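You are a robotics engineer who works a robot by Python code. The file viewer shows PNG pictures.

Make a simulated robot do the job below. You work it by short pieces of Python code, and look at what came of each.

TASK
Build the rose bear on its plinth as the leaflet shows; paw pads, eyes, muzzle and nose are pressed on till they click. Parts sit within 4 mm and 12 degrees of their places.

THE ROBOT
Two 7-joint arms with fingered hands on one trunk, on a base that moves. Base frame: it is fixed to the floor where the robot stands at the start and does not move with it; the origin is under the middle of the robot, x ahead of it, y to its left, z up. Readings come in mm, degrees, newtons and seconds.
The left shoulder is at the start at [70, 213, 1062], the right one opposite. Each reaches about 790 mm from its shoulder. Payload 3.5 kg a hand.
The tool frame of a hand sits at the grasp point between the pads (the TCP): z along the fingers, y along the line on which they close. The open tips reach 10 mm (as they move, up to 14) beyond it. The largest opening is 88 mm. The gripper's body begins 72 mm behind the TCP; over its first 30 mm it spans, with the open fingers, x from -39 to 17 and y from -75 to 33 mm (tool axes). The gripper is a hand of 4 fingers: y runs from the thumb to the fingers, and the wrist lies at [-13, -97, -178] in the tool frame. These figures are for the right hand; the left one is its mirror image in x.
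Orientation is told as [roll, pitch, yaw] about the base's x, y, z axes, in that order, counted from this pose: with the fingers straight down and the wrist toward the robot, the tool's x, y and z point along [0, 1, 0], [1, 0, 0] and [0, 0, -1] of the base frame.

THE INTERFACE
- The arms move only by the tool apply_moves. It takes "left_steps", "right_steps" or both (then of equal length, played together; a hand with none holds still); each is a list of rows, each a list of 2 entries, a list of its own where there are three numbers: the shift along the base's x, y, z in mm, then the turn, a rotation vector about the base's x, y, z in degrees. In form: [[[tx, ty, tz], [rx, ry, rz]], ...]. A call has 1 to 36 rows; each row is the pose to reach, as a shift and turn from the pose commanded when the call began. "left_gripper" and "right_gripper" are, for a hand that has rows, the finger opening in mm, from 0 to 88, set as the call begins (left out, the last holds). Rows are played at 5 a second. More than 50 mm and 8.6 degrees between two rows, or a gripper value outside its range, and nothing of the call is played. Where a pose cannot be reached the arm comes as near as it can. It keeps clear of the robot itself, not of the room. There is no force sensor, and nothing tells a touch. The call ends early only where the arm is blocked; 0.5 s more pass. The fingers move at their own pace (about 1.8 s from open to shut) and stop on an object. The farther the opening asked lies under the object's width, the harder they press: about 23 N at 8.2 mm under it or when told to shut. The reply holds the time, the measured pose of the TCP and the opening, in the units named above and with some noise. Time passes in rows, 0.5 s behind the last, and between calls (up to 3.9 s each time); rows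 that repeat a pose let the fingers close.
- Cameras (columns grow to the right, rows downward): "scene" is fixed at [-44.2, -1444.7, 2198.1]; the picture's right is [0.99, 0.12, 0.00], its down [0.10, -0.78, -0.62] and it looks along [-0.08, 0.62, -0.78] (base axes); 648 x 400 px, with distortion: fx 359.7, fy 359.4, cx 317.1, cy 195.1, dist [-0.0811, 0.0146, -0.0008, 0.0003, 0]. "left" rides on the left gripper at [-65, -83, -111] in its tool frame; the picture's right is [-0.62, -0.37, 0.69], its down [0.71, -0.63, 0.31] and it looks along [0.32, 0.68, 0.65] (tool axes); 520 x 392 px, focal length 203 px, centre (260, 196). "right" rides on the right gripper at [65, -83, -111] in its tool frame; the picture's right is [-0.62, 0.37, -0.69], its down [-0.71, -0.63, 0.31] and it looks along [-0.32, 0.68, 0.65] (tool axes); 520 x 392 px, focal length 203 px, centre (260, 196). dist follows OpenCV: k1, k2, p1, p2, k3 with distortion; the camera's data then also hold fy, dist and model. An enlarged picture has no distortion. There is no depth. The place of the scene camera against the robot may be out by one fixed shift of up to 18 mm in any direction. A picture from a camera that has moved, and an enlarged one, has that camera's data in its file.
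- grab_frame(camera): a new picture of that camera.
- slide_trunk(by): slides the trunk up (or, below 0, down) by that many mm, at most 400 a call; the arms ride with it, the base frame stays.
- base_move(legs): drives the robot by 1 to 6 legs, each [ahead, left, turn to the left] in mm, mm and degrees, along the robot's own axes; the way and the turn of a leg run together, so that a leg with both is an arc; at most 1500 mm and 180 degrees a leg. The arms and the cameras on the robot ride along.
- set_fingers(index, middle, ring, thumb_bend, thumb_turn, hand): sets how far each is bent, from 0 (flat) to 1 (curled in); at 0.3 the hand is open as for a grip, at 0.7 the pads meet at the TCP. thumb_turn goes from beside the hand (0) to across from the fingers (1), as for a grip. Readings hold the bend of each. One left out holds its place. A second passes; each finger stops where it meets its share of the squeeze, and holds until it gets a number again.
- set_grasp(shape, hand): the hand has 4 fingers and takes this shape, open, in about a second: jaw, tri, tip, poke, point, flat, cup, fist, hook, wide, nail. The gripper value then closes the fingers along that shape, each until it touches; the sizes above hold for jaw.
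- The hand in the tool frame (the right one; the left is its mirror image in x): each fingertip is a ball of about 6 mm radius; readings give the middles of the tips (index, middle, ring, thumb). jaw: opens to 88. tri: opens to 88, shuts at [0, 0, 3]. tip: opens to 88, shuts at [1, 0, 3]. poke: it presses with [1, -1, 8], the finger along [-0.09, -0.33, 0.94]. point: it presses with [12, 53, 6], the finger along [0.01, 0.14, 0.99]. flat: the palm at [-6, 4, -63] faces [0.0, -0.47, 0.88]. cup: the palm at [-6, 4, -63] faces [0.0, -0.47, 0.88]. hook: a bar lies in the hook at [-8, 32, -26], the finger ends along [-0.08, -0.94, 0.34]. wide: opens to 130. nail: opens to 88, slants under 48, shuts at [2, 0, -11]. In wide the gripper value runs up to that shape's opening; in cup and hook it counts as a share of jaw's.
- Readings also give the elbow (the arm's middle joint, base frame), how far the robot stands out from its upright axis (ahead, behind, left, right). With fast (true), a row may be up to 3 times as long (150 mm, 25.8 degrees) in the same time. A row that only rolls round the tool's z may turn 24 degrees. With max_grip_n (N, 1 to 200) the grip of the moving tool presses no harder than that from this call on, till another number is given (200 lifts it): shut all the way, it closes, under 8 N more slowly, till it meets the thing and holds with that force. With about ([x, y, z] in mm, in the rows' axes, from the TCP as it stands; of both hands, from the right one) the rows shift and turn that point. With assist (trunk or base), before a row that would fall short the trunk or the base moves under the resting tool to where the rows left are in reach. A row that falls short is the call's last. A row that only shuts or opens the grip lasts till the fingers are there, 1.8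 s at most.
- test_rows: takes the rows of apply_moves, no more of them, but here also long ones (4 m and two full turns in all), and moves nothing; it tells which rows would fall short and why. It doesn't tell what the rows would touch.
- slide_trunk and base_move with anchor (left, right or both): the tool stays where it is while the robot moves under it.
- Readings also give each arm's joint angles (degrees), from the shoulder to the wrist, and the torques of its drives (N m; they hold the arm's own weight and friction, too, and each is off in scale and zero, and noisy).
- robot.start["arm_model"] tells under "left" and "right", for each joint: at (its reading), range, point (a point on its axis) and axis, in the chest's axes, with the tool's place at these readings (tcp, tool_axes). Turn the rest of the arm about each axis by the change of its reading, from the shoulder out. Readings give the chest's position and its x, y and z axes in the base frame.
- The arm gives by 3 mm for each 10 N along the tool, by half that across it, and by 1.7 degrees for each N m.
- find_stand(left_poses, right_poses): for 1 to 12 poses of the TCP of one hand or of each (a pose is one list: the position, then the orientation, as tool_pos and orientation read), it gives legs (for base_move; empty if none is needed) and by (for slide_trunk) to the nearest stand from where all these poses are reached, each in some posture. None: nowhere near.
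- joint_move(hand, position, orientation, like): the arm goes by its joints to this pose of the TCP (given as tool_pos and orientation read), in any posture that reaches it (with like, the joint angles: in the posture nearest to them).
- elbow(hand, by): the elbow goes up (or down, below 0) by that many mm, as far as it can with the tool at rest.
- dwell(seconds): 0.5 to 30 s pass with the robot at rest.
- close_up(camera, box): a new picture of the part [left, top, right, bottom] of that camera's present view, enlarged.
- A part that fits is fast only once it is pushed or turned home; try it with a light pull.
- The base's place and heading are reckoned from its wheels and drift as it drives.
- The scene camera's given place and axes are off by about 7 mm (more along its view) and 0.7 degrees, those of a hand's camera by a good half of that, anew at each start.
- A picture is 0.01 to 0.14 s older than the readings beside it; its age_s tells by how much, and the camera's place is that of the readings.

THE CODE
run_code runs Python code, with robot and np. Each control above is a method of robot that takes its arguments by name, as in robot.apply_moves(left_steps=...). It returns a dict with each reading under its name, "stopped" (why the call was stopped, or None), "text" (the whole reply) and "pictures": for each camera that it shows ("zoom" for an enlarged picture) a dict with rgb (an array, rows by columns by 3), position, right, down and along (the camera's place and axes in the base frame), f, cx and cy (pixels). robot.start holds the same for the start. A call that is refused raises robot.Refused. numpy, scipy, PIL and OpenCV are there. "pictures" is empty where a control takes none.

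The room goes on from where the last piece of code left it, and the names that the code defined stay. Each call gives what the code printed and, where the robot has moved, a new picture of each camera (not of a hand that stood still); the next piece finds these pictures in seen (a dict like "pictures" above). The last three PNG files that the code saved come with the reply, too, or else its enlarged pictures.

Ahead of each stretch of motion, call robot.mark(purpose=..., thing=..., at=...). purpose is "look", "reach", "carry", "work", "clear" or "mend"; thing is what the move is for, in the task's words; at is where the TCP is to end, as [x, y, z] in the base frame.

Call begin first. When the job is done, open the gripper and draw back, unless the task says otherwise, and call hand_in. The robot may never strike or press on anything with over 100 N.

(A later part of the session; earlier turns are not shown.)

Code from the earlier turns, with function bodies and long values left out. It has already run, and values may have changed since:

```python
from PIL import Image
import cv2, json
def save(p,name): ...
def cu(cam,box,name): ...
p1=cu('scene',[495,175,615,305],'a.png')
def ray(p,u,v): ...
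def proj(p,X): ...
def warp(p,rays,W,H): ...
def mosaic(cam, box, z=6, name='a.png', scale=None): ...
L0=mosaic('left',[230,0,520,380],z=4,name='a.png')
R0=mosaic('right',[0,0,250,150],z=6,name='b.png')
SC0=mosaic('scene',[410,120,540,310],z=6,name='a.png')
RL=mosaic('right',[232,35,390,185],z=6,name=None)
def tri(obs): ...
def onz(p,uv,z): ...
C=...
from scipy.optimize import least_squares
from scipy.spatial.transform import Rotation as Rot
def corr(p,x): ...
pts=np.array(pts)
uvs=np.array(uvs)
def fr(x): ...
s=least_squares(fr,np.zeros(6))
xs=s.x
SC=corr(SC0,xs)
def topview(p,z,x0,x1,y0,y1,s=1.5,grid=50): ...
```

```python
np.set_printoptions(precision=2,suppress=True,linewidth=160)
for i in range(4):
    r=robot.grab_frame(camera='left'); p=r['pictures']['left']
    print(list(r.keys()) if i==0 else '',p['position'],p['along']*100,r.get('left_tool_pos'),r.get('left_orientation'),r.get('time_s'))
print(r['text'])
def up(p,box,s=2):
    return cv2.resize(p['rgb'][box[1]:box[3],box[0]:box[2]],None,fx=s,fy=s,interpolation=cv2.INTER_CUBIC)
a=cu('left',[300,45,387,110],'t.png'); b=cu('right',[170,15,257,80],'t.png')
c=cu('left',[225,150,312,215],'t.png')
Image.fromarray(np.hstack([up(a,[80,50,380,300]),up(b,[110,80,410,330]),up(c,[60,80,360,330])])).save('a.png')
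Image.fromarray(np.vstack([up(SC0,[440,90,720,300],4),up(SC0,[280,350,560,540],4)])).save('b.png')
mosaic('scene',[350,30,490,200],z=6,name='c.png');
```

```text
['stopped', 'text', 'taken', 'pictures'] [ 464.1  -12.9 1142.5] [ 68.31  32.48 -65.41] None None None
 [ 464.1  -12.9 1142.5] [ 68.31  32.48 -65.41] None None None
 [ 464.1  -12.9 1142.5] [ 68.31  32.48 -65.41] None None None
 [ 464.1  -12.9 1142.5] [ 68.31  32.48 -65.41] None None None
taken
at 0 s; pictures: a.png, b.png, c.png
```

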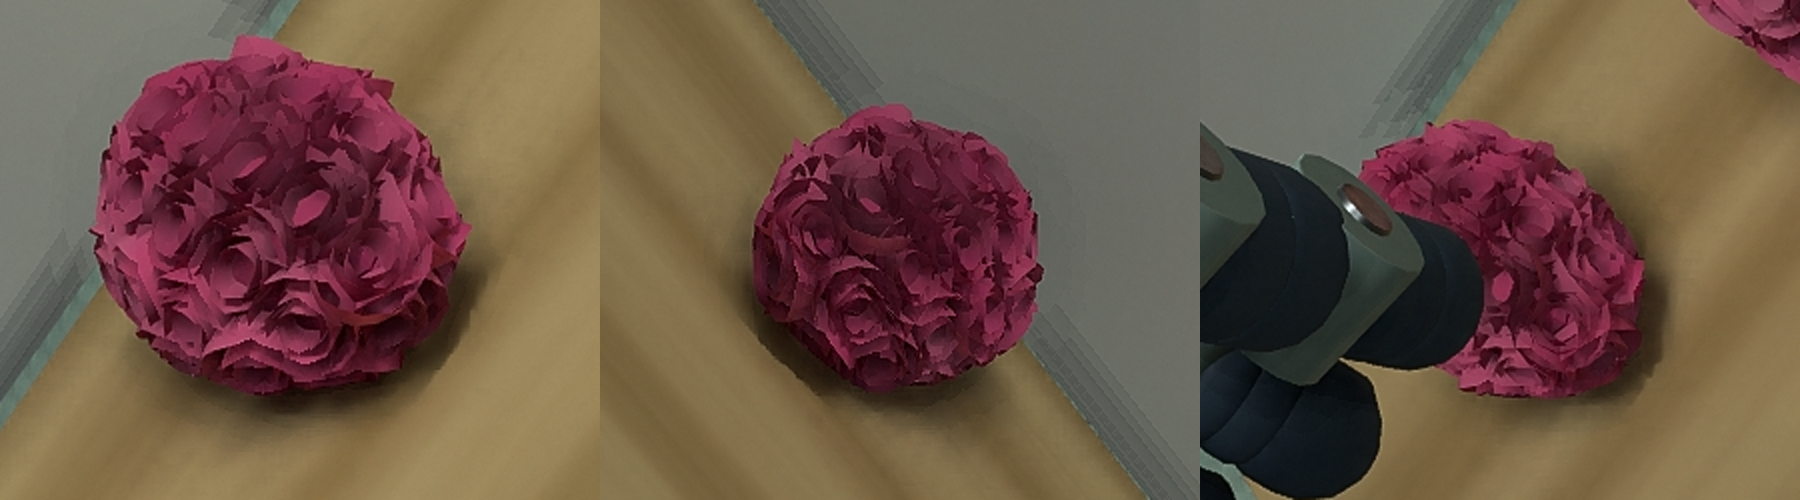

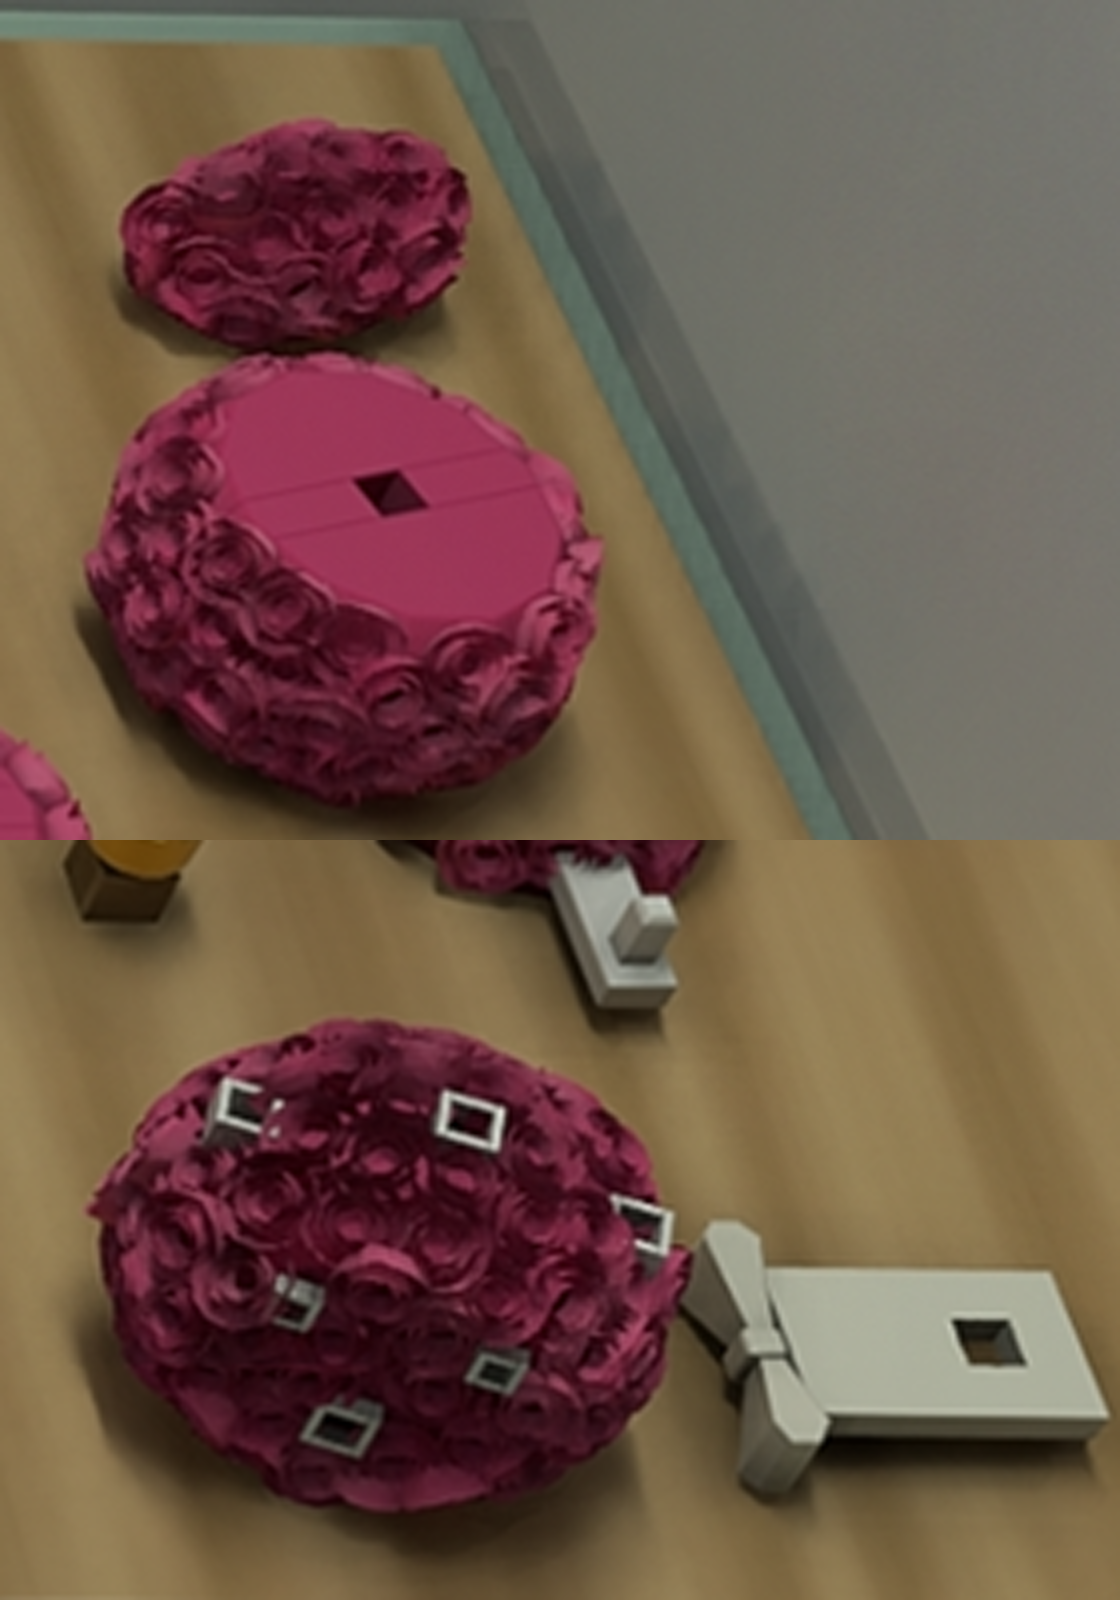

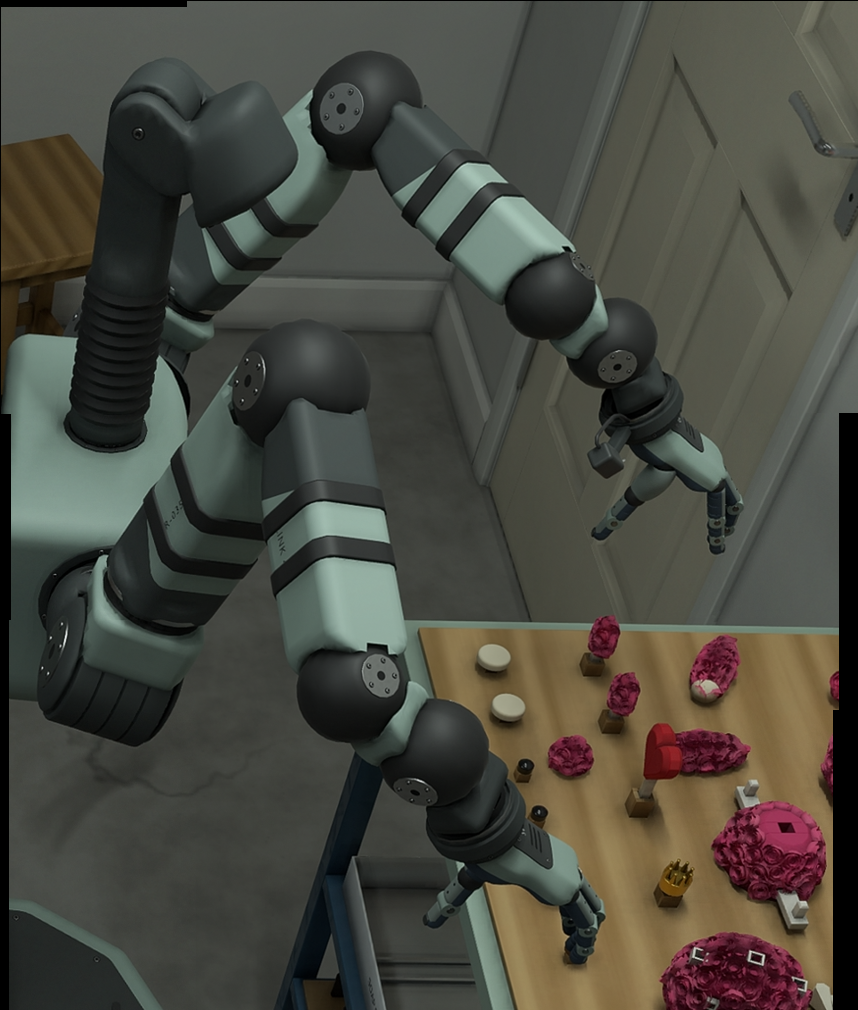

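```python
AM=robot.start['arm_model']
R0m=np.array([[0,1,0],[1,0,0],[0,0,-1.]]).T
def Rrpy(r,p,y): return Rot.from_euler('xyz',[r,p,y],degrees=True).as_matrix()@R0m
def rpy(R): return Rot.from_matrix(R@R0m.T).as_euler('xyz',degrees=True)
def Rz(a): return Rot.from_euler('z',a,degrees=True).as_matrix()
def rodr(a,t):
    K=np.array([[0,-a[2],a[1]],[a[2],0,-a[0]],[-a[1],a[0],0]]); return np.eye(3)+np.sin(t)*K+(1-np.cos(t))*K@K
class Arm:
    def __init__(s,h):
        m=AM[h]; s.at=np.array(m['at']); s.rng=np.array(m['range']); s.pt=np.array(m['point']); s.ax=np.array(m['axis']); s.ax/=np.linalg.norm(s.ax,axis=1)[:,None]
        s.tcp=np.array(m['tcp']); U,_,V=np.linalg.svd(np.array(m['tool_axes']).T); s.R=U@V
    def fk(s,q):
        R=np.eye(3);t=np.zeros(3);P=[];A=[]
        for i in range(7):
            P.append(R@s.pt[i]+t);A.append(R@s.ax[i])
            Ri=rodr(s.ax[i],np.radians(q[i]-s.at[i])); t=t+R@(s.pt[i]-Ri@s.pt[i]); R=R@Ri
        return R@s.tcp+t,R@s.R,np.array(P),np.array(A)
    def ik(s,p,R,q0,it=60,null=0.15):
        q=np.array(q0,float); mid=s.rng.mean(1); half=(s.rng[:,1]-s.rng[:,0])/2
        for k in range(it):
            x,Rc,P,A=s.fk(q); e=np.r_[(p-x)/300,Rot.from_matrix(R@Rc.T).as_rotvec()]
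            J=np.vstack([np.cross(A,x-P).T/300,A.T])
            Ji=J.T@np.linalg.inv(J@J.T+1e-3*np.eye(6)); dq=Ji@e
            if k<it-10 and null:
                g=-((q-mid)/half)**5*null; dq=dq+(np.eye(7)-Ji@J)@g
            elif np.linalg.norm(e)<1e-3: break
            m=np.abs(dq).max()
            if m>0.3: dq*=0.3/m
            q=np.clip(q+np.degrees(dq),s.rng[:,0],s.rng[:,1])
        x,Rc,P,A=s.fk(q); err=np.linalg.norm(p-x)+300*np.linalg.norm(Rot.from_matrix(R@Rc.T).as_rotvec())
        return q,err,np.minimum(q-s.rng[:,0],s.rng[:,1]-q).min()
ARM={h:Arm(h) for h in ['left','right']}
def tochest(st,p,R):
    Rb=Rz(st[2]); return Rb.T@(np.array(p,float)-np.array([st[0],st[1],st[3]]))-[3,0,0],Rb.T@R
PB=np.array([649,-688,803.]); YB=6.5
def bear(u,v,z): return PB+Rz(YB)@np.array([u,v,z],float)
def Rax(z,y):
    z=np.array(z,float);z/=np.linalg.norm(z);y=np.array(y,float);y-=z*(y@z);y/=np.linalg.norm(y);return np.c_[np.cross(y,z),y,z]
x,R,P,A=ARM['left'].fk(ARM['left'].at); print((P-x)@R)
import time
def yawmap(st,p,roll=0,pitch=0,h='left'):
    out=''
    for y in range(-180,180,20):
        best=-1
        for q0 in [ARM[h].at,[90,40,0,80,0,0,0],[60,30,-30 if h=='left' else 30,80,0,0,90],[60,30,0,80,0,0,-90]]:
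            q,e,m=ARM[h].ik(*tochest(st,p,Rrpy(roll,pitch,y)),q0,it=35)
            if e<2: best=max(best,m)
            if best>15: break
        out+='%4s'%('.' if best<0 else int(best))
    return out
t0=time.time()
st=(130,-400,-25,1060)
print(' '*10+''.join('%4d'%y for y in range(-180,180,20)))
for n,p,ro in [('belly',(812,9,828),-42),('bellyPl',bear(0,0,34),-42),('bellyHi',bear(0,0,220),-42),('legL',(840,133,820),0),('legR',(880,-168,820),0),('legPlL',bear(-83,46,25),0),('legPlR',bear(-83,-46,25),0),('tailPl',bear(73,0,20),0),('earPl',bear(0,-35,240),0),('pad',(477,132,812),0)]:
    print('%10s'%n+yawmap(st,p,ro))
print(time.time()-t0)
```

```text
[[  92.42 -475.48  -29.68]
 [ 159.92 -475.47  -29.63]
 [ 167.56 -431.26 -105.96]
 [ 165.21 -309.09 -274.97]
 [  11.64 -157.43 -217.34]
 [  12.57  -96.89 -177.8 ]
 [  12.6   -63.76 -133.87]]
          -180-160-140-120-100 -80 -60 -40 -20   0  20  40  60  80 100 120 140 160
     belly   .   .   .   .   .   .   .   .   .  30  26  27  26  21  29  24  21   7
   bellyPl   .   .   .   .   .  20  37  41  39  30  16   1   .   .   .   .   .   .
   bellyHi   .   .   .   .   .  23  38  43  42  33  18   1   .   .   .   .   .   .
      legL   .   .   .   .   .   .   .   .   .   .  29  30  21   .   .   .   .   .
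      legR   .   .   .   .   .   .  28  51  47  45  47  38  31  27   .   .   .   .
    legPlL  10  16  23  28  31  31  28  21  12   2   .   .   .   .   .   .   .   1
    legPlR   .   .   4  13  16  17  15   8   .   .   .   .   .   .   .   .   .   .
    tailPl   .   .   .   .  18  23  22  18  11   .   .   .   .   .   .   .   .   .
     earPl   .   .   .   .  13  16  14   8   .   .   .   .   .   .   .   .   .   .
       pad  22  25  15  17   3  10  13  12   0   6  14  25  20  20  23  23  21  25
12.147808313369751
at 0 s; pictures: none, as the robot has not moved
```

```python
pm=corr(mosaic('scene',[290,150,480,400],z=4,name=None),xs)
print(pm['rgb'].shape)
RT=Rz(YB)
for z in [0,60,120]:
    print(z,[RT.T@onz(pm,uv,z) for uv in [(411,243),(468,560),(533,990)]])
print('shelf2',[RT.T@onz(pm,uv,300) for uv in [(434,180),(560,850)]])
print('table',[RT.T@onz(pm,uv,788) for uv in [(575,245),(700,750)]])
print('base front',[RT.T@onz(pm,uv,z) for uv,z in [((358,240),300),((358,240),250),((65,240),250)]])
RT0=R0
D={'earS1':[None,(1107,617),(339,416)],'crownS':[None,(1226,589),(397,420)],'earS2':[None,(1293,607),(441,446)],'eyeS1':[None,(1196,738),(354,466)],'eyeS2':[None,(1275,733),(404,483)],'muzS':[None,(1193,783),(366,497)],
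'legL':[(124,740),None,(514,149)],'arm1':[(222,921),None,(357,133)],'arm2':[(431,808),None,(350,216)],'tail':[(695,992),None,(214,220)],'pad1':[(532,1364),None,(138,121)],'pad2':[(683,1235),None,(152,170)],
'eye1':[(880,1062),None,(169,230)],'ear1':[(315,1110),None,(247,103)],'ear2':[(441,976),None,(266,159)],'heartV':[(645,728),None,(303,212)],'bellyhole':[(231,560),None,(537,213)],'pegL':[(443,660),None,(393,249)],'head':[None,(1147,663),(379,456)]}
for k,v in D.items():
    o=[(p,uv) for p,uv in zip([L0,R0,SC],v) if uv]
    print(k,tri(o))
print('muz',onz(R0,(457,413),822),'nose',onz(R0,(731,688),817))
# post top
for z in [950,960,970,980]: print(z,onz(SC,(557,817),z))
```

```text
(993, 783, 3)
0 [array([412.52, 151.34,   0.  ]), array([ 423.27, -498.07,    0.  ]), array([  416.46, -1120.09,     0.  ])]
60 [array([396.2 , 108.13,  60.  ]), array([ 406.66, -523.43,   60.  ]), array([  400.04, -1128.36,    60.  ])]
120 [array([379.89,  64.91, 120.  ]), array([ 390.05, -548.79,  120.  ]), array([  383.62, -1136.62,   120.  ])]
shelf2 [array([389.11,  71.74, 300.  ]), array([  397.13, -1007.54,   300.  ])]
table [array([ 404.2 , -417.05,  788.  ]), array([  402.63, -1023.99,   788.  ])]
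base front [array([241.7 , -59.44, 300.  ]), array([252.93, -23.29, 250.  ]), array([-256.27,  -28.81,  250.  ])]
earS1 (array([ 590.79, -275.36,  872.47]), array([1., 1.]))
crownS (array([ 630.84, -286.75,  885.27]), array([0.6, 0.6]))
earS2 (array([ 669.  , -299.37,  873.15]), array([0.1, 0.1]))
eyeS1 (array([ 602.52, -315.07,  856.7 ]), array([0.8, 0.8]))
eyeS2 (array([ 641.31, -326.89,  853.25]), array([0.7, 0.7]))
muzS (array([ 621.84, -321.35,  824.15]), array([0.3, 0.3]))
legL (array([831.86, 133.46, 818.04]), array([3.6, 3.6]))
arm1 (array([683.33, 138.47, 819.13]), array([2., 2.]))
arm2 (array([658.27,  26.9 , 811.29]), array([6.3, 6.3]))
tail (array([534.48,   5.86, 813.92]), array([0.2, 0.2]))
pad1 (array([473.98, 124.99, 822.28]), array([2.5, 2.5]))
pad2 (array([481.79,  60.24, 819.78]), array([1.7, 1.7]))
eye1 (array([491.51, -14.86, 815.51]), array([1.1, 1.1]))
ear1 (array([567.98, 128.77, 854.79]), array([0.6, 0.6]))
ear2 (array([579.67,  61.2 , 845.97]), array([0.2, 0.2]))
heartV (array([586.41, -43.37, 879.22]), array([3., 3.]))
bellyhole (array([813.68,   6.51, 856.64]), array([1.5, 1.5]))
pegL (array([691.4 , -23.68, 825.65]), array([0., 0.]))
head (array([ 636.1 , -281.57,  832.06]), array([0.1, 0.1]))
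muz [ 511.15 -149.09  822.  ] nose [ 514.55 -230.36  817.  ]
950 [ 649.66 -687.08  950.  ]
960 [ 644.23 -693.12  960.  ]
970 [ 638.81 -699.17  970.  ]
980 [ 633.39 -705.21  980.  ]
at 0 s; pictures: 071_zoom.png, 072_zoom.png, 073_zoom.png
```

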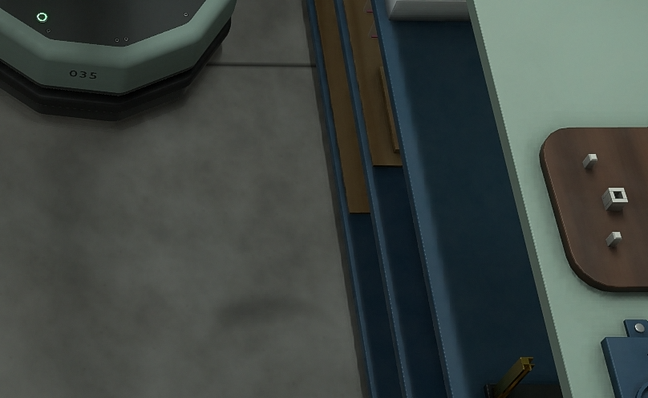

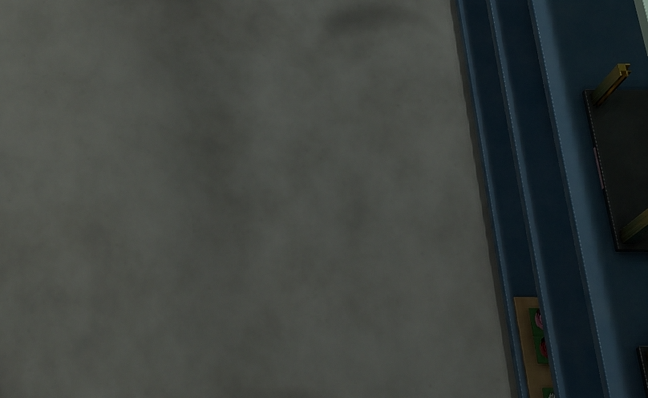

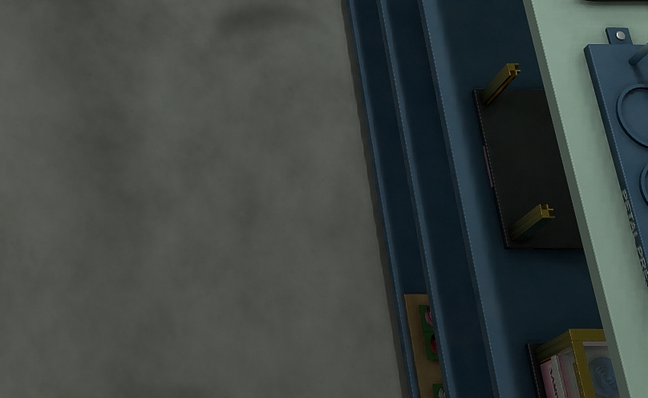

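```python
def best_ik(st,p,R,h='left',seeds=None):
    best=(-1,None)
    for q0 in seeds or [ARM[h].at,[90,40,0,80,0,0,0],[60,30,-30 if h=='left' else 30,80,0,0,90],[60,30,0,80,0,0,-90]]:
        q,e,m=ARM[h].ik(*tochest(st,p,R),q0,it=35)
        if e<2 and m>best[0]: best=(m,q)
        if best[0]>15: break
    return best
def Rh(phi,down=0,side=0):
    # fingers along +u; phi=0: fingers on top, thumb below; turned about +u; then tipped down and turned about z
    R=Rax([1,0,0],[0,0,1]); R=Rot.from_euler('x',phi,degrees=True).as_matrix()@R
    return Rz(YB+side)@Rot.from_euler('y',down,degrees=True).as_matrix()@R
print(Rh(90)@[13,-97,-178],Rh(-90)@[13,-97,-178])
def show(st):
    print(st)
    print(' '*10+''.join('%4d'%y for y in range(-180,180,20)))
    for n,p,ro in [('belly',(812,9,828),-42),('bellyPl',bear(0,0,34),-42),('legL',(835,133,820),0),('legR',(880,-168,820),0),('legPlR',bear(-83,-46,25),0),('tailPl',bear(73,0,20),0),('earPl',bear(0,-35,240),0),('pad',(477,132,812),0)]:
        print('%10s'%n+yawmap(st,p,ro))
    for n,p in [('padR',bear(-125,-46,25)),('eye',bear(-55,-18,172))]:
        for d in [0,35]:
            print('%7s%3d'%(n,d)+''.join('%4s'%(lambda m:'.' if m<0 else int(m))(best_ik(st,p,Rh(ph,d))[0]) for ph in range(-180,180,20)))
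for st in [(132,-410,-40,1060),(132,-410,-40,1160),(125,-350,-45,1060)]: show(st)
```

```text
[-187.84   76.23   13.  ] [-165.88 -116.53  -13.  ]
(132, -410, -40, 1060)
          -180-160-140-120-100 -80 -60 -40 -20   0  20  40  60  80 100 120 140 160
     belly   .   .   .   .   .   .   .   .   .  17  11  26  29  29  27  29  25  17
   bellyPl   .   .   .   .  33  55  58  43  33  30  22  11   0   .   .   .   .   .
      legL   .   .   .   .   .   .   .   .   .   .  22  21  31  16   .   .   .   .
      legR   .   .   .   .   .   .  38  18  19  19  17  31  30  27  28   .   .   .
    legPlR  18  26  31  36  38  37  32  25  15   5   .   .   .   .   .   .   .   .
    tailPl   .   .  19  42  46  47  45  40  32  22  12   0   0   .   .   .   .   .
     earPl   .   .  23  37  34  31  29  28  21   8   .   .   .   .   .   .   .   .
       pad  25   0  13  12  13  19  16   3   .   .   .   7  22  25  25  23  20  25
   padR  0   .   .   .   .   .   .   .   .   .   .   .   .   .   .   .   .   .   .
   padR 35   .   .   .   .   .   .   .   .   .   .   .   .   .   .   8  12  11   6
    eye  0   .   .   .   .   .   .   .   .   .   .   .   .   .   .   .   4   5   0
    eye 35   3   .   .   .   .   .   .   .   .   .   .   .   4  17  25  26  21  13
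(132, -410, -40, 1160)
          -180-160-140-120-100 -80 -60 -40 -20   0  20  40  60  80 100 120 140 160
     belly   .   .   .   .   .   .   .   .   .   .  15  29  31  32  42  33  30   1
   bellyPl   .   .   .   .   .  49  57  53  43  39  23  11   0   .   .   .   .   .
      legL   .   .   .   .   .   .   .   .   .   .   .  16   9   .   .   .   .   .
      legR   .   .   .   .   .   .  25  51  44  41  47  43  37  34  21   .   .   .
    legPlR   .  22  28  32  34  33  29  23  15   6   .   .   .   .   .   .   .   .
    tailPl   .   .   .  34  43  44  42  37  30  21  12   0   .   .   .   .   .   .
     earPl   .   .  34  39  41  38  37  33  24  12   .   .   .   .   .   .   .   .
       pad  37   7  18  17  18  24  20  16   8   3  10  16  29  30  29  28  26  35
   padR  0   .   0   .   .   .   .   .   .   .   .   .   .   1   5   .   .  17   .
   padR 35   .   .   .   .   .   .   .   .   .   .   .   3  10   .  10  17  10   5
    eye  0   .   .   .   .   .   .   .   .   .   .   .   .   .   .   .   .   1   .
    eye 35   5   .   .   .   .   .   .   .   .   .   .   .   .  10  20  22  20  14
(125, -350, -45, 1060)
          -180-160-140-120-100 -80 -60 -40 -20   0  20  40  60  80 100 120 140 160
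     belly   .   .   .   .   .   .   .   .   .  25  11  25  30  29  27  30  19  22
   bellyPl   .   .   .   .   .  52  60  50  40  38  22  10   .   .   .   .   .   .
      legL   .   .   .   .   .   .   .   .   .  19  21  22  21  31  15   .   .   .
      legR   .   .   .   .   .  31  21  19  21  20  17  30  29  27  30   .   .   .
    legPlR   .  22  29  33  35  34  30  22  13   2   .   .   .   .   .   .   .   .
    tailPl   .   .   .  32  44  45  42  37  29  19   7   2   .   .   .   .   .   .
     earPl   .   .   .  32  36  35  32  26  15   1   .   .   .   .   .   .   .   .
       pad  29   3   .   9  13   5   0   .   .   .   .   .  14  18  20  21  33  27
   padR  0   .   .   .   .   .   .   .   .   .   .   .   .   0   .   .   .   .   .
   padR 35   .   .   .   .   .   .   .   .   .   .   .   .   .   1   9  11   9   2
    eye  0   .   .   .   .   .   .   .   .   .   .   .   .   .   .   0   5   3   .
    eye 35   .   .   .   .   .   .   .   .   .   .   .   .   5  16  22  22  17   9
at 0 s; pictures: none, as the robot has not moved
```

```python
rng=np.random.default_rng(0)
def multi_ik(st,p,R,h='left',n=8):
    A=ARM[h]; out=[]
    for i in range(n):
        q0=A.rng[:,0]+(A.rng[:,1]-A.rng[:,0])*rng.uniform(0.15,0.85,7)
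        q,e,m=A.ik(*tochest(st,p,R),q0,it=45)
        if e<2:
            el=A.fk(q)[2][3]; el=Rz(st[2])@el+[st[0],st[1],st[3]]
            out.append((m,q,el))
    out.sort(key=lambda t:-t[0]); return out
for st in [(125,-350,-45,1060),(125,-350,-45,950),(60,-400,-45,1060),(125,-380,-60,1060)]:
  print(st)
  for n,p in [('padL',bear(-125,46,25)),('padR',bear(-125,-46,25)),('eye',bear(-55,-18,172))]:
    for ph,d in [(90,0),(90,30),(115,30)]:
        o=multi_ik(st,p,Rh(ph,d))
        print(n,ph,d,(int(o[0][0]),o[0][1].round(),o[0][2].round()) if o else None)
```

```text
(125, -350, -45, 1060)
padL 90 0 None
padL 90 30 (9, array([  55.,   21.,  105.,  116.,   32.,  105., -139.]), array([ 547., -359.,  901.]))
padL 115 30 (12, array([ 55.,  21.,  99., 116., -27., 103., 149.]), array([ 547., -358.,  900.]))
padR 90 0 (11, array([  80.,   -3.,   57.,   84.,   -7.,  103., -153.]), array([ 500., -476.,  996.]))
padR 90 30 (21, array([  65.,   10.,   99.,   94.,   22.,   94., -143.]), array([ 529., -422.,  938.]))
padR 115 30 (15, array([  54.,   -1.,  131.,   84.,   69.,   93., -147.]), array([ 480., -443.,  902.]))
eye 90 0 (13, array([  87.,   19.,   83.,  105.,   16.,  101., -157.]), array([ 576., -401., 1043.]))
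eye 90 30 (18, array([134.,  -5.,  49., 101.,  65.,  25., -47.]), array([ 448., -437., 1251.]))
eye 115 30 (23, array([135.,   0.,  51.,  96.,  57.,   9., -80.]), array([ 465., -417., 1257.]))
(125, -350, -45, 950)
padL 90 0 None
padL 90 30 (6, array([140., -17.,  51., 119.,  74.,  22., -18.]), array([ 382., -457., 1150.]))
padL 115 30 (17, array([138.,  -4.,  56., 116.,  66.,  14., -56.]), array([ 437., -424., 1159.]))
padR 90 0 (7, array([  80.,    4.,   86.,   94.,   29.,  107., -145.]), array([ 526., -457.,  899.]))
padR 90 30 (10, array([ 78.,   6.,  88.,  96., -52., 105., 152.]), array([ 531., -449.,  886.]))
padR 115 30 (11, array([128., -11.,  56.,  89.,  64.,  11., -73.]), array([ 431., -468., 1115.]))
eye 90 0 (11, array([  79.,   14.,  119.,  104.,   47.,  104., -161.]), array([ 562., -418.,  907.]))
eye 90 30 (17, array([151.,  -5.,  45.,  96.,  56.,   8., -55.]), array([ 403., -391., 1196.]))
eye 115 30 (24, array([145.,   1.,  54.,  87.,  60.,  -6., -89.]), array([ 440., -387., 1184.]))
(60, -400, -45, 1060)
padL 90 0 (1, array([  90.,   16.,   45.,  115.,    3.,  114., -132.]), array([ 508., -456., 1041.]))
padL 90 30 (19, array([  64.,   39.,   92.,  125.,   10.,   95., -148.]), array([ 532., -338.,  953.]))
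padL 115 30 (22, array([124.,   1.,  40., 121.,  58.,  37., -56.]), array([ 431., -488., 1207.]))
padR 90 0 (12, array([  81.,   11.,   64.,   94.,   27.,  102., -124.]), array([ 485., -480., 1004.]))
padR 90 30 (13, array([ 66.,  18.,  80.,  97., -70.,  88., 144.]), array([ 489., -438.,  938.]))
padR 115 30 (25, array([ 48.,  13., 112.,  97., -57.,  90., 106.]), array([ 447., -430.,  874.]))
eye 90 0 (6, array([ 38.,   5., 130., 106., -78.,  44.,  65.]), array([ 402., -434.,  840.]))
eye 90 30 (29, array([138.,   6.,  39., 109.,  54.,  31., -54.]), array([ 420., -437., 1265.]))
eye 115 30 (16, array([149.,  -7.,  19., 105.,  24.,   5., -73.]), array([ 351., -449., 1297.]))
(125, -380, -60, 1060)
padL 90 0 (9, array([ -6.,  -1., 134., 120., -75.,   3.,  63.]), array([ 319., -337.,  765.]))
padL 90 30 (0, array([  72.,   44.,   76.,  135.,   -5.,  114., -144.]), array([ 612., -430.,  981.]))
padL 115 30 (9, array([128.,  -9.,  35., 134.,  68.,  31., -22.]), array([ 412., -572., 1219.]))
padR 90 0 (6, array([ 12.,  -6., 135.,  98., -77.,   9.,  71.]), array([ 339., -427.,  780.]))
padR 90 30 (9, array([  61.,   34.,   98.,  116.,    7.,  105., -150.]), array([ 581., -459.,  937.]))
padR 115 30 (19, array([123.,  -4.,  38., 112.,  64.,  26., -46.]), array([ 441., -574., 1199.]))
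eye 90 0 (2, array([ 24.,  -5., 145., 123., -82.,  27.,  39.]), array([ 377., -476.,  803.]))
eye 90 30 (18, array([148.,   2.,  30., 125.,  62.,  25., -28.]), array([ 427., -488., 1298.]))
eye 115 30 (18, array([151.,  11.,  31., 120.,  52.,  12., -66.]), array([ 461., -451., 1305.]))
at 0 s; pictures: none, as the robot has not moved
```

```python
seedsUp=[[135,0,45,100,55,15,-50],[110,20,20,100,20,30,-90],[80,10,60,90,0,90,-140]]
t0=time.time()
for st in [(bx,by,hd,tz) for bx,by in [(40,-550),(100,-550),(40,-650),(100,-650),(-30,-650),(100,-750),(0,-750)] for hd in [-35,-15] for tz in [960,1060]]:
    o=[]
    for p in [bear(-150,46,25),bear(-125,-46,25),bear(-55,-18,172),bear(-100,0,145)]:
        m,q=best_ik(st,p,Rh(90,0),seeds=seedsUp); o.append(int(m))
    k=[int(max(best_ik(st,p,Rrpy(0,0,y))[0] for y in ys)) for p,ys in [((474,125,815),[60,90]),((683,138,815),[60]),((702,-96,815),[20])]]
    print(st,o,k)
print(time.time()-t0)
```

```text
(40, -550, -35, 960) [-1, 10, 13, 1] [22, -1, 15]
(40, -550, -35, 1060) [-1, 7, 15, 8] [26, -1, 24]
(40, -550, -15, 960) [11, 22, 27, 21] [25, -1, 25]
(40, -550, -15, 1060) [7, 13, 20, 25] [25, -1, 39]
(100, -550, -35, 960) [-1, -1, 5, -1] [24, 1, 17]
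(100, -550, -35, 1060) [-1, -1, 6, -1] [26, 15, 26]
(100, -550, -15, 960) [0, 12, 13, 1] [18, 19, 22]
(100, -550, -15, 1060) [-1, 11, 23, 14] [27, 18, 15]
(40, -650, -35, 960) [-1, -1, -1, -1] [-1, -1, 17]
(40, -650, -35, 1060) [-1, -1, -1, -1] [-1, -1, 21]
(40, -650, -15, 960) [-1, 15, 14, 4] [23, -1, 39]
(40, -650, -15, 1060) [-1, 13, 17, 8] [25, -1, 41]
(100, -650, -35, 960) [-1, -1, -1, -1] [3, -1, 20]
(100, -650, -35, 1060) [-1, -1, -1, -1] [18, -1, 24]
(100, -650, -15, 960) [-1, 7, 4, -1] [24, -1, 25]
(100, -650, -15, 1060) [-1, 2, 6, -1] [23, -1, 21]
(-30, -650, -35, 960) [-1, 8, 10, 0] [-1, -1, -1]
(-30, -650, -35, 1060) [-1, 10, 13, 4] [-1, -1, -1]
(-30, -650, -15, 960) [8, 21, 24, 16] [-1, -1, -1]
(-30, -650, -15, 1060) [10, 14, 16, 13] [-1, -1, -1]
(100, -750, -35, 960) [-1, -1, -1, -1] [-1, -1, -1]
(100, -750, -35, 1060) [-1, -1, -1, -1] [-1, -1, -1]
(100, -750, -15, 960) [-1, -1, -1, -1] [-1, -1, 20]
(100, -750, -15, 1060) [-1, -1, -1, -1] [-1, -1, 16]
(0, -750, -35, 960) [-1, -1, -1, -1] [-1, -1, -1]
(0, -750, -35, 1060) [-1, -1, 0, -1] [-1, -1, -1]
(0, -750, -15, 960) [-1, 8, 13, 0] [-1, -1, -1]
(0, -750, -15, 1060) [-1, 10, -1, 6] [-1, -1, -1]
12.736801385879517
at 0 s; pictures: none, as the robot has not moved
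```

```python
LOG=[]
def rd(r,h): return np.array(r[h+'_tool_pos'],float),Rrpy(*r[h+'_orientation'])
def brief(r):
    print('t',r['time_s'],'stopped',r['stopped'],'| base',r['robot x, y, heading'],'chest z',r['chest position'][2])
    for h in ['left','right']:
        print(' ',h,r[h+'_tool_pos'],r[h+'_orientation'],'open',r[h+'_opening'],'q',np.round(r[h+'_joint angles']).astype(int).tolist())
robot.mark(purpose='reach',thing='belly of the bear',at=[550,-700,1031])
r=robot.base_move(legs=[[125,-350,0],[0,0,-45]]); LOG.append(r); brief(r); print(r['text'])
for h in ['left','right']:
    for rr in [robot.start,r]:
        if h in rr['pictures']:
            p=rr['pictures'][h]; t,R=rd(rr,h); print(h,R.T@(p['position']-t),R.T@p['along']*100,R.T@p['right']*100)
```

```text
t 4.5 stopped None | base [121.9, -333.6, -44.5] chest z 1061.4
  left [548.5, -682.5, 1031.6] [0.1, 0.1, -44.7] open 87.8 q [150, 5, 44, 94, 45, -20, -2]
  right [81.8, -894.4, 1046.6] [0.1, 0.2, -44.7] open 87.5 q [164, -3, -72, 118, -59, -25, -26]
time_s: 4.5
left_tool_pos: [548.5, -682.5, 1031.6]
left_orientation: [0.1, 0.1, -44.7]
left_opening: 87.8
left_shape: jaw
left_bend: [0.3, 0.3, 0.3, 0.3, 0.97]
left_fingertips: [[-5.4, 48.7, 2.2], [9.2, 49.6, 4.1], [23.3, 50.1, -0.5], [0.2, -50.3, 1.4]]
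left_joint angles: [150.0, 4.9, 44.1, 94.0, 45.1, -20.1, -2.3]
left_joint torques: [11.73, 2.18, 2.76, -4.87, -0.06, 0.38, 0.17]
left_elbow: [441.1, -343.2, 1305.7]
right_tool_pos: [81.8, -894.4, 1046.6]
right_orientation: [0.1, 0.2, -44.7]
right_opening: 87.5
right_shape: jaw
right_bend: [0.3, 0.3, 0.3, 0.3, 0.97]
right_fingertips: [[5.6, 48.8, 2.2], [-9.2, 50.3, 2.9], [-22.8, 49.6, -0.3], [-0.3, -50.1, 0.9]]
right_joint angles: [163.5, -3.4, -72.1, 118.1, -58.9, -25.0, -25.9]
right_joint torques: [8.01, -2.94, -1.26, -3.45, -0.41, 0.32, 0.03]
right_elbow: [82.4, -606.7, 1344.0]
trunk travel left (down, up): [-625.0, 215.0]
robot x, y, heading: [121.9, -333.6, -44.5]
stands out: [612.0, 265.0, 282.0, 488.0]
chest position: [123.8, -335.8, 1061.4]
chest axes: [[0.7109, -0.7032, -0.0026], [0.7032, 0.7109, 0.0006], [0.0014, -0.0022, 1.0]]
left [ -65.86  -84.51 -111.27] [32.25 68.48 65.35] [-62.02 -36.87  69.25]
right [  66.7   -84.79 -112.3 ] [-32.35  68.48  65.29] [-62.07  36.71 -69.28]
at 5 s; pictures: scene, right, left
```

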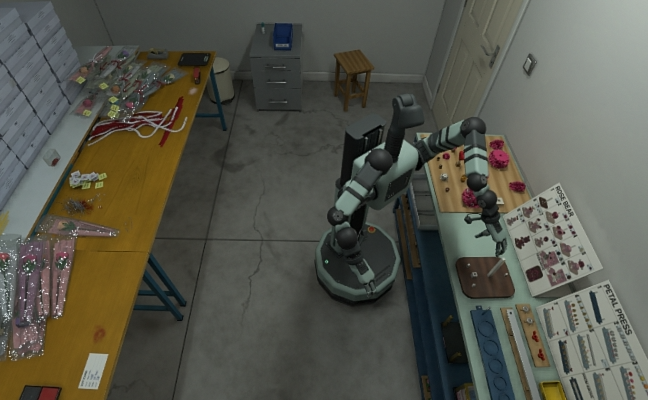

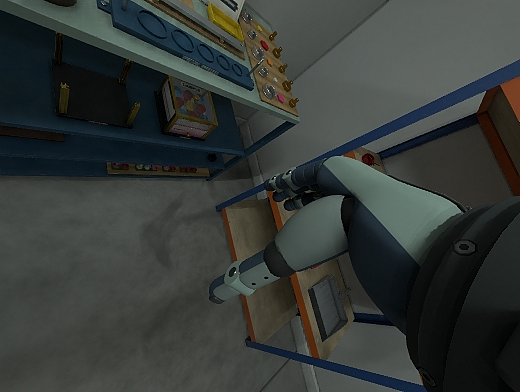

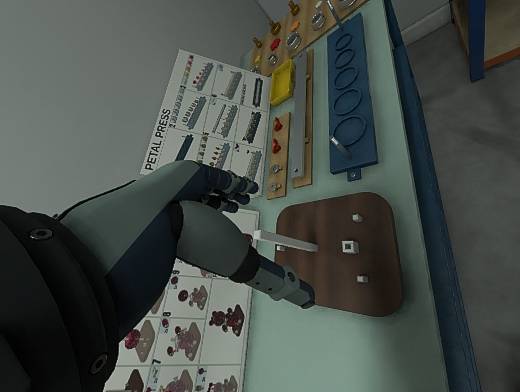

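```python
print(r['pictures'].keys(), seen.keys())
L1=mosaic('left',[240,180,410,325],z=6,name='a.png')
L1b=mosaic('left',[100,255,260,392],z=6,name='b.png')
for h in ['left','right']:
    p=seen[h]; t,R=rd(r,h); print(h,R.T@(p['position']-t),R.T@p['along']*100,R.T@p['right']*100)
print(L1['position'],seen['left']['position'])
r2=robot.test_rows(left_steps=[[[0,0,0],[0,0,0]]]); print(r2)
```

```text
dict_keys([]) dict_keys(['scene', 'right', 'left'])
left [ -64.85  -82.84 -110.77] [32.49 68.31 65.41] [-62.01 -36.82  69.27]
right [  64.69  -82.78 -111.  ] [-32.5   68.48  65.22] [-61.94  36.71 -69.41]
[ 444.  -670.6 1142.4] [ 444.  -670.6 1142.4]
{'stopped': None, 'text': 'every row is in reach\nleft fingertips at the last pose, as now bent (base frame): [[580.0, -719.0, 1030.0], [590.0, -710.0, 1029.0], [600.0, -700.0, 1032.0], [513.0, -646.0, 1031.0]]', 'every row is in reach': '', 'left fingertips at the last pose, as now bent (base frame)': [[580.0, -719.0, 1030.0], [590.0, -710.0, 1029.0], [600.0, -700.0, 1032.0], [513.0, -646.0, 1031.0]], 'pictures': {}}
at 5 s; pictures: scene, a.png, b.png
```

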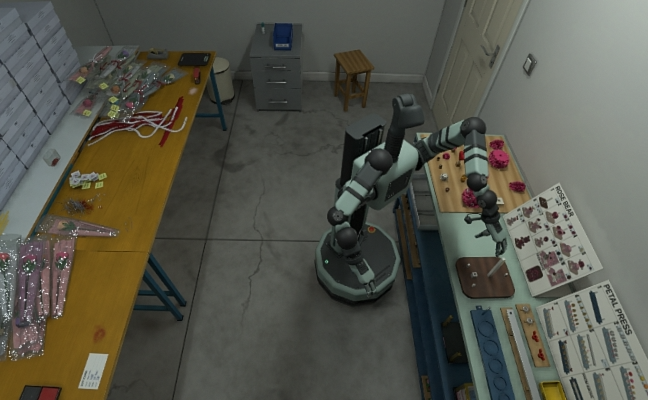

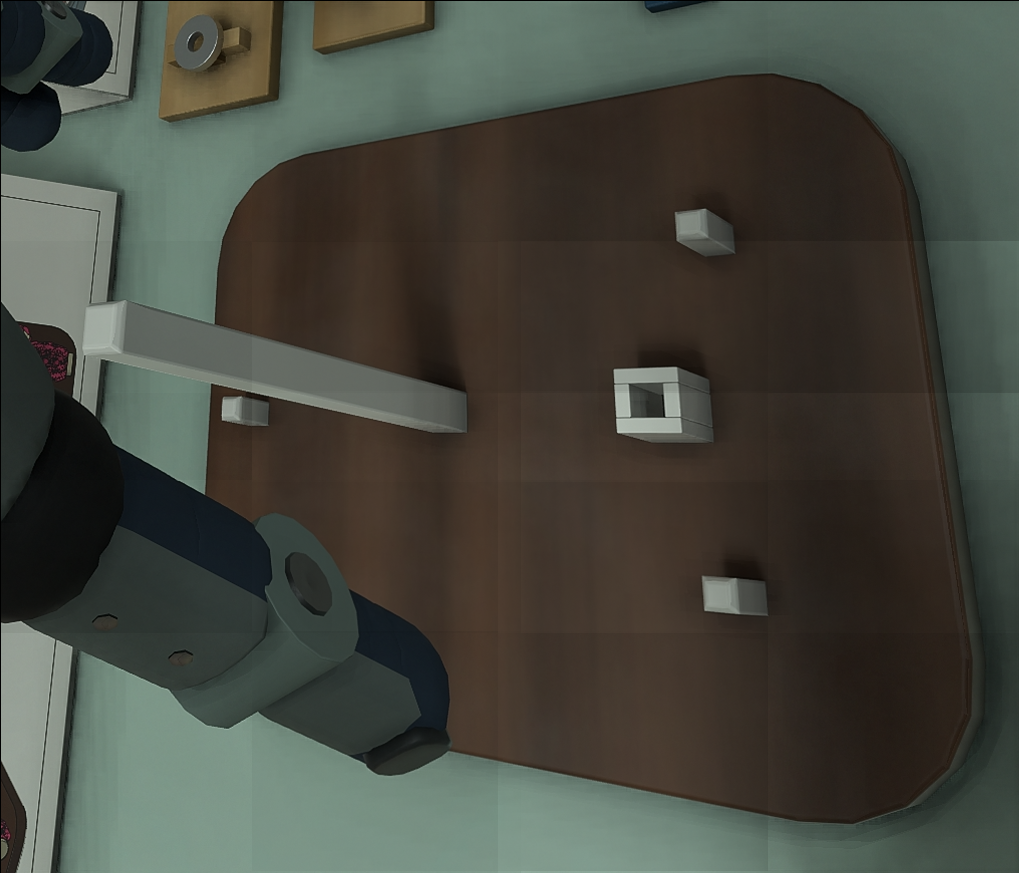

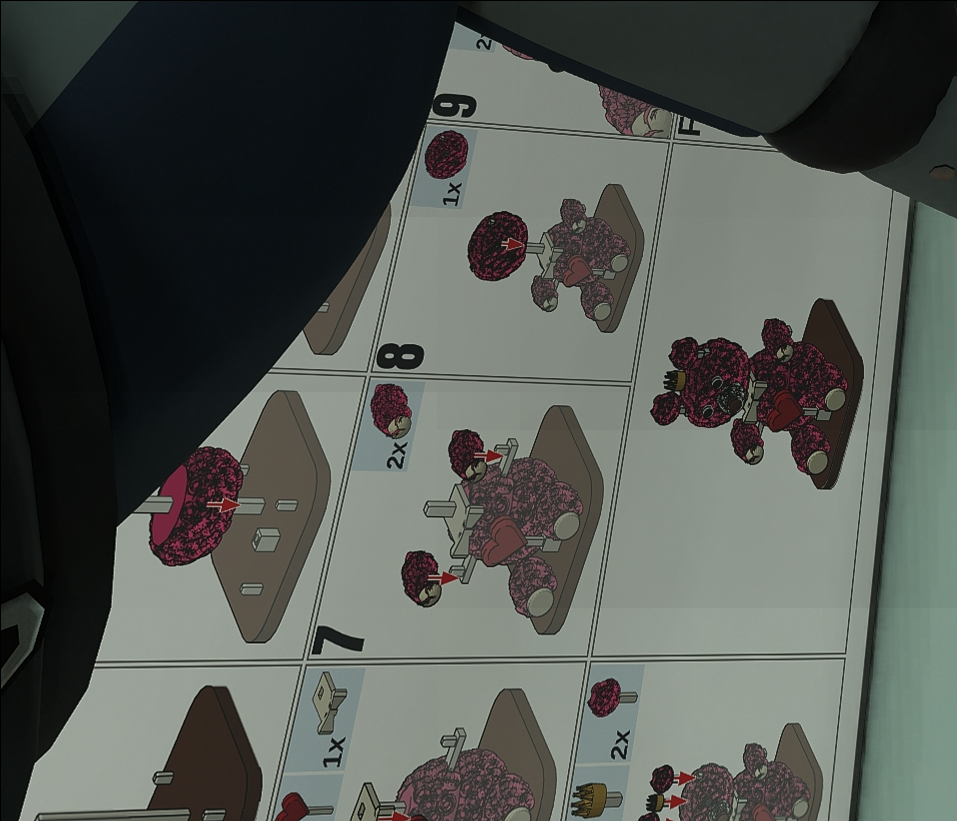

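```python
for n,a,b in [('posttop',(103,328),(557,817)),('pegR',(690,226),(382,962)),('pegL',(717,594),(347,846)),('heart',(647,400),(386,901)),('tail',(231,408),(575,904)),('postFRbase',(466,393),(465,922)),('postFLbase',(466,432),(459,910))]:
    print(n,tri([(L1,a),(SC,b)]))
z=803
f=lambda uv,z: onz(L1,uv,z)
print('post',f((466,393),z),f((466,432),z),np.linalg.norm(f((466,393),z)-f((466,432),z)))
print('peg',np.linalg.norm(f((766,581),z)-f((767,615),z)),f((766,598),z),f((734.5,241),z))
print('heart',[f(uv,821) for uv in [(628,384),(663,384),(665,417),(630,417)]],np.linalg.norm(f((709,379),z)-f((714,442),z)))
print('belly hole',[onz(L0,uv,855) for uv in [(228,551),(244,548),(235,569),(218,572)]])
print('chest hole',[onz(L0,uv,846.6) for uv in [(535,481),(561,478),(544,508),(517,510)]])
print('collar hole',[onz(L0,uv,813.6) for uv in [(780,112),(812,109),(793,137),(759,140)]])
```

```text
posttop (array([ 648.49, -687.94,  948.99]), array([1.8, 1.8]))
pegR (array([ 569.04, -744.25,  821.91]), array([0.5, 0.5]))
pegL (array([ 555.95, -656.04,  826.25]), array([0.5, 0.5]))
heart (array([ 576.19, -698.23,  826.63]), array([1.6, 1.6]))
tail (array([ 718.48, -679.02,  816.25]), array([1.6, 1.6]))
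postFRbase (array([ 641.43, -695.55,  801.83]), array([2.4, 2.4]))
postFLbase (array([ 641.05, -684.34,  798.69]), array([1.7, 1.7]))
post [ 638.03 -695.69  803.  ] [ 636.66 -684.35  803.  ] 11.420719733840867
peg 7.73687629122566 [ 552.28 -656.52  803.  ] [ 564.09 -744.67  803.  ]
heart [array([ 581.9 , -702.07,  821.  ]), array([ 573.01, -703.08,  821.  ]), array([ 571.95, -694.93,  821.  ]), array([ 580.74, -693.78,  821.  ])] 16.05401999259954
belly hole [array([820.19,   3.74, 855.  ]), array([811.42,  -2.93, 855.  ]), array([806.1 ,   7.92, 855.  ]), array([815.41,  15.17, 855.  ])]
chest hole [array([705.77, -98.2 , 846.6 ]), array([ 697.14, -103.51,  846.6 ]), array([692.94, -91.06, 846.6 ]), array([702.23, -85.58, 846.6 ])]
collar hole [array([ 772.61, -275.08,  813.6 ]), array([ 760.41, -277.13,  813.6 ]), array([ 757.77, -265.61,  813.6 ]), array([ 770.82, -263.15,  813.6 ])]
at 5 s; pictures: none, as the robot has not moved
```

```python
src='''
CAMP={'left':np.array([-65,-83,-111.]),'right':np.array([65,-83,-111.])}
def _orth(M):
    U,_,V=np.linalg.svd(M); return U@V
CAMR={'left':_orth(np.array([[-.6201,-.3682,.6927],[.7146,-.6303,.3035],[.3249,.6835,.654]]).T),'right':_orth(np.array([[-.6201,.3682,-.6927],[-.7146,-.6303,.3035],[-.3249,.6835,.654]]).T)}
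def hand_spheres(h,op):
    g=op/2+6; s=1 if h=='left' else -1; S=[]
    zt=2 if op<=88 else 2-(op-88)*0.3
    ym=28+(g-6)*0.55
    for x in (-5,9,23):
        pts=[(x,g,zt,6.5),(x,g*0.6+ym*0.4+2,zt-12,7.5),(x,ym,zt-28,8.5),(x,ym*0.75+8,-45,9),(x,30,-62,11),(x,15,-80,14)]
        S+=[(s*a,b,c,d) for a,b,c,d in pts]
    yt=26+(g-6)*0.45
    S+=[(0,-g,zt,6.5),(0,-(g*0.6+yt*0.4),zt-13,8),(0,-yt,zt-30,10),(0,-yt*0.7-10,-52,13),(s*2,-33,-75,18),(s*9,-15,-92,27),(s*12,-42,-108,33),(s*13,-64,-134,42),(s*13,-97,-178,46)]
    S.append((*CAMP[h],20))
    return np.array(S,float)
def sdf(o,P):
    k=o[0]
    if k=='cyl':
        _,c,r,z0,z1=o; a=np.linalg.norm(P[:,:2]-np.array(c)[:2],axis=1)-r; b=np.abs(P[:,2]-(z0+z1)/2)-(z1-z0)/2
        return np.minimum(np.maximum(a,b),0)+np.hypot(np.maximum(a,0),np.maximum(b,0))
    if k=='box':
        _,c,hs,R=o; R=Rz(R) if np.isscalar(R) else R; q=np.abs((P-np.array(c))@R)-np.array(hs)
        return np.linalg.norm(np.maximum(q,0),axis=1)+np.minimum(q.max(1),0)
    if k=='ell':
        _,c,hs,yaw=o; q=(P-np.array(c))@Rz(yaw); k0=np.linalg.norm(q/hs,axis=1); k1=np.linalg.norm(q/np.array(hs)**2,axis=1)
        return k0*(k0-1)/np.maximum(k1,1e-9)
def body(h,p,R,op,q=None,st=None):
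    S=hand_spheres(h,op); P=S[:,:3]@R.T+p; r=S[:,3]
    if q is not None:
        J=ARM[h].fk(q)[2]; J=(J+[3,0,0])@Rz(st[2]).T+[st[0],st[1],st[3]]
        F=np.array([J[4]+(J[3]-J[4])*t for t in np.linspace(0,1,6)])
        P=np.vstack([P,F]); r=np.r_[r,[50]*5,58]
    return P,r
def clear(h,p,R,op,q=None,st=None,skip=(),n=3):
    P,r=body(h,p,R,op,q,st); out=[]
    for k,o in OBS.items():
        if k in skip: continue
        d=sdf(o,P)-r; i=int(d.argmin()); out.append((round(float(d[i]),1),k,i))
    out.sort(); return out[:n]
def stand(r):
    b=r['robot x, y, heading']; return (b[0],b[1],b[2],r['chest position'][2])
'''
exec(src)
def tab(u,v,z): return Rz(YB)@np.array([u,v,0.])+[0,0,z]
print('leaflet corners',[tri([(RL,a),(SC,b)]) for a,b in [((8,523),(549,569))]], 'TL', tri([(RL,(524,23)),(corr(p1,xs),(329,24))]))
OBS={'table':('box',tab(403+270,-700,388),(270,905,400),YB),'board':('box',(685,-60,791),(247,280,3),YB),'wall':('box',tab(940+50,-600,1000),(50,1500,1000),YB),
'plinth':('box',bear(-20,0,-7.5),(113,92,7.5),YB),'post':('box',bear(0,0,73),(6,6,74),YB),'pegL':('box',bear(-86,45,9),(4,4,9),YB),'pegR':('box',bear(-86,-45,9),(4,4,9),YB),'pegT':('box',bear(72,0,8),(4,4,8),YB),'hsock':('box',bear(-72,0,10),(8,8,10),YB),
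'press':('box',bear(30,-420,10),(190,285,25),YB),'presspin':('cyl',bear(-70,-185,0),6,788,870),
'belly':('ell',(813,7,824),(53,53,42),0),'chest':('ell',(702,-96,800),(45,45,55),0),'bar':('box',(702,-96,813),(8,84,16),7),'legL':('ell',(832,133,817),(44,26,25),15),'legR':('ell',(878,-168,817),(44,26,25),-5),
'arm1':('ell',(683,138,812),(42,20,19),65),'arm2':('ell',(655,27,812),(42,20,19),6),'tail':('ell',(534,6,812),(19,19,19),0),'pad1':('cyl',(474,125),16,794,823),'pad2':('cyl',(482,60),16,794,823),
'eye1':('cyl',(491,-15),8,794,818),'eye2':('cyl',(499,-74),8,794,818),'muzzle':('cyl',(511,-149),22,794,826),'nose':('cyl',(515,-230),10,794,820),'ear1':('box',(569,129,832),(11,19,38),6),'ear2':('box',(580,61,832),(11,19,38),6),
'heart':('box',(590,-43,842),(8,26,48),6),'crown':('cyl',(605,-151),13,794,842),'head':('ell',(632,-285,835),(53,53,50),0),'collar':('box',(752,-273,805),(40,34,11),6)}
stA=stand(r); qR=np.array(r['right_joint angles']); qL=np.array(r['left_joint angles'])
def campose(h,C,T,px,roll):
    d=np.array(T)-C; d/=np.linalg.norm(d)
    dc=np.array([(px[0]-260)/203,(px[1]-196)/203,1]); dc/=np.linalg.norm(dc)
    Rw=Rax(d,[0,0,-1]); Rc=Rax(dc,[0,1,0])
    Rcw=Rw@Rz(roll)@Rc.T; R=Rcw@CAMR[h].T
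    return C-R@CAMP[h],R
for px in [(150,140),(110,200),(230,90)]:
  for roll in range(-180,180,30):
    p,R=campose('right',bear(-215,-215,45),bear(-20,0,90),px,roll)
    q,e,m=ARM['right'].ik(*tochest(stA,p,R),qR,it=80)
    if e<2: print(px,roll,p.round(),rpy(R).round(),int(m),q.round(),clear('right',p,R,88,q,stA,n=2))
```

```text
leaflet corners [(array([ 780.72, -350.15,  789.1 ]), array([0.7, 0.7]))] TL (array([ 925.87, -336.12, 1049.18]), array([0.4, 0.4]))
(150, 140) -180 [ 473. -794.  925.] [-134.   25.  100.] 16 [ 70.  25.  97.  38.  19. -99.  99.] [(35.9, 'press', 27), (58.8, 'table', 27)]
(150, 140) 150 [ 460. -777.  885.] [-163.   42.   79.] 14 [  66.   22.   90.   34.    4. -100.   77.] [(35.9, 'press', 27), (43.2, 'table', 3)]
(110, 200) -180 [ 461. -780.  893.] [-122.   35.  114.] 12 [  77.   24.   78.   37.   12. -102.  101.] [(35.9, 'press', 27), (58.8, 'table', 27)]
(110, 200) 120 [ 485. -780.  808.] [150.  60.  31.] 20 [ 67.  16.  76.  23.  -1. -88.  48.] [(-24.2, 'table', 0), (18.8, 'plinth', 0)]
(110, 200) 150 [ 464. -773.  848.] [-152.   57.   87.] 25 [ 73.  25.  74.  40.  -4. -90.  82.] [(19.9, 'table', 0), (35.9, 'press', 27)]
(230, 90) -150 [ 548. -860.  954.] [-108.   -7.   87.] 16 [  65.   15.   96.   24.  -57.  -70. -155.] [(35.9, 'press', 27), (58.8, 'table', 27)]
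(230, 90) -120 [ 583. -880.  926.] [-82. -23.  85.] 9 [  74.   11.   99.   14.  -11.  -76. -162.] [(35.9, 'press', 27), (50.5, 'presspin', 18)]
(230, 90) 150 [ 473. -803.  938.] [-162.   20.   71.] 21 [ 57.  23. 118.  40.  22. -93.  73.] [(35.9, 'press', 27), (58.8, 'table', 27)]
at 5 s; pictures: none, as the robot has not moved
```

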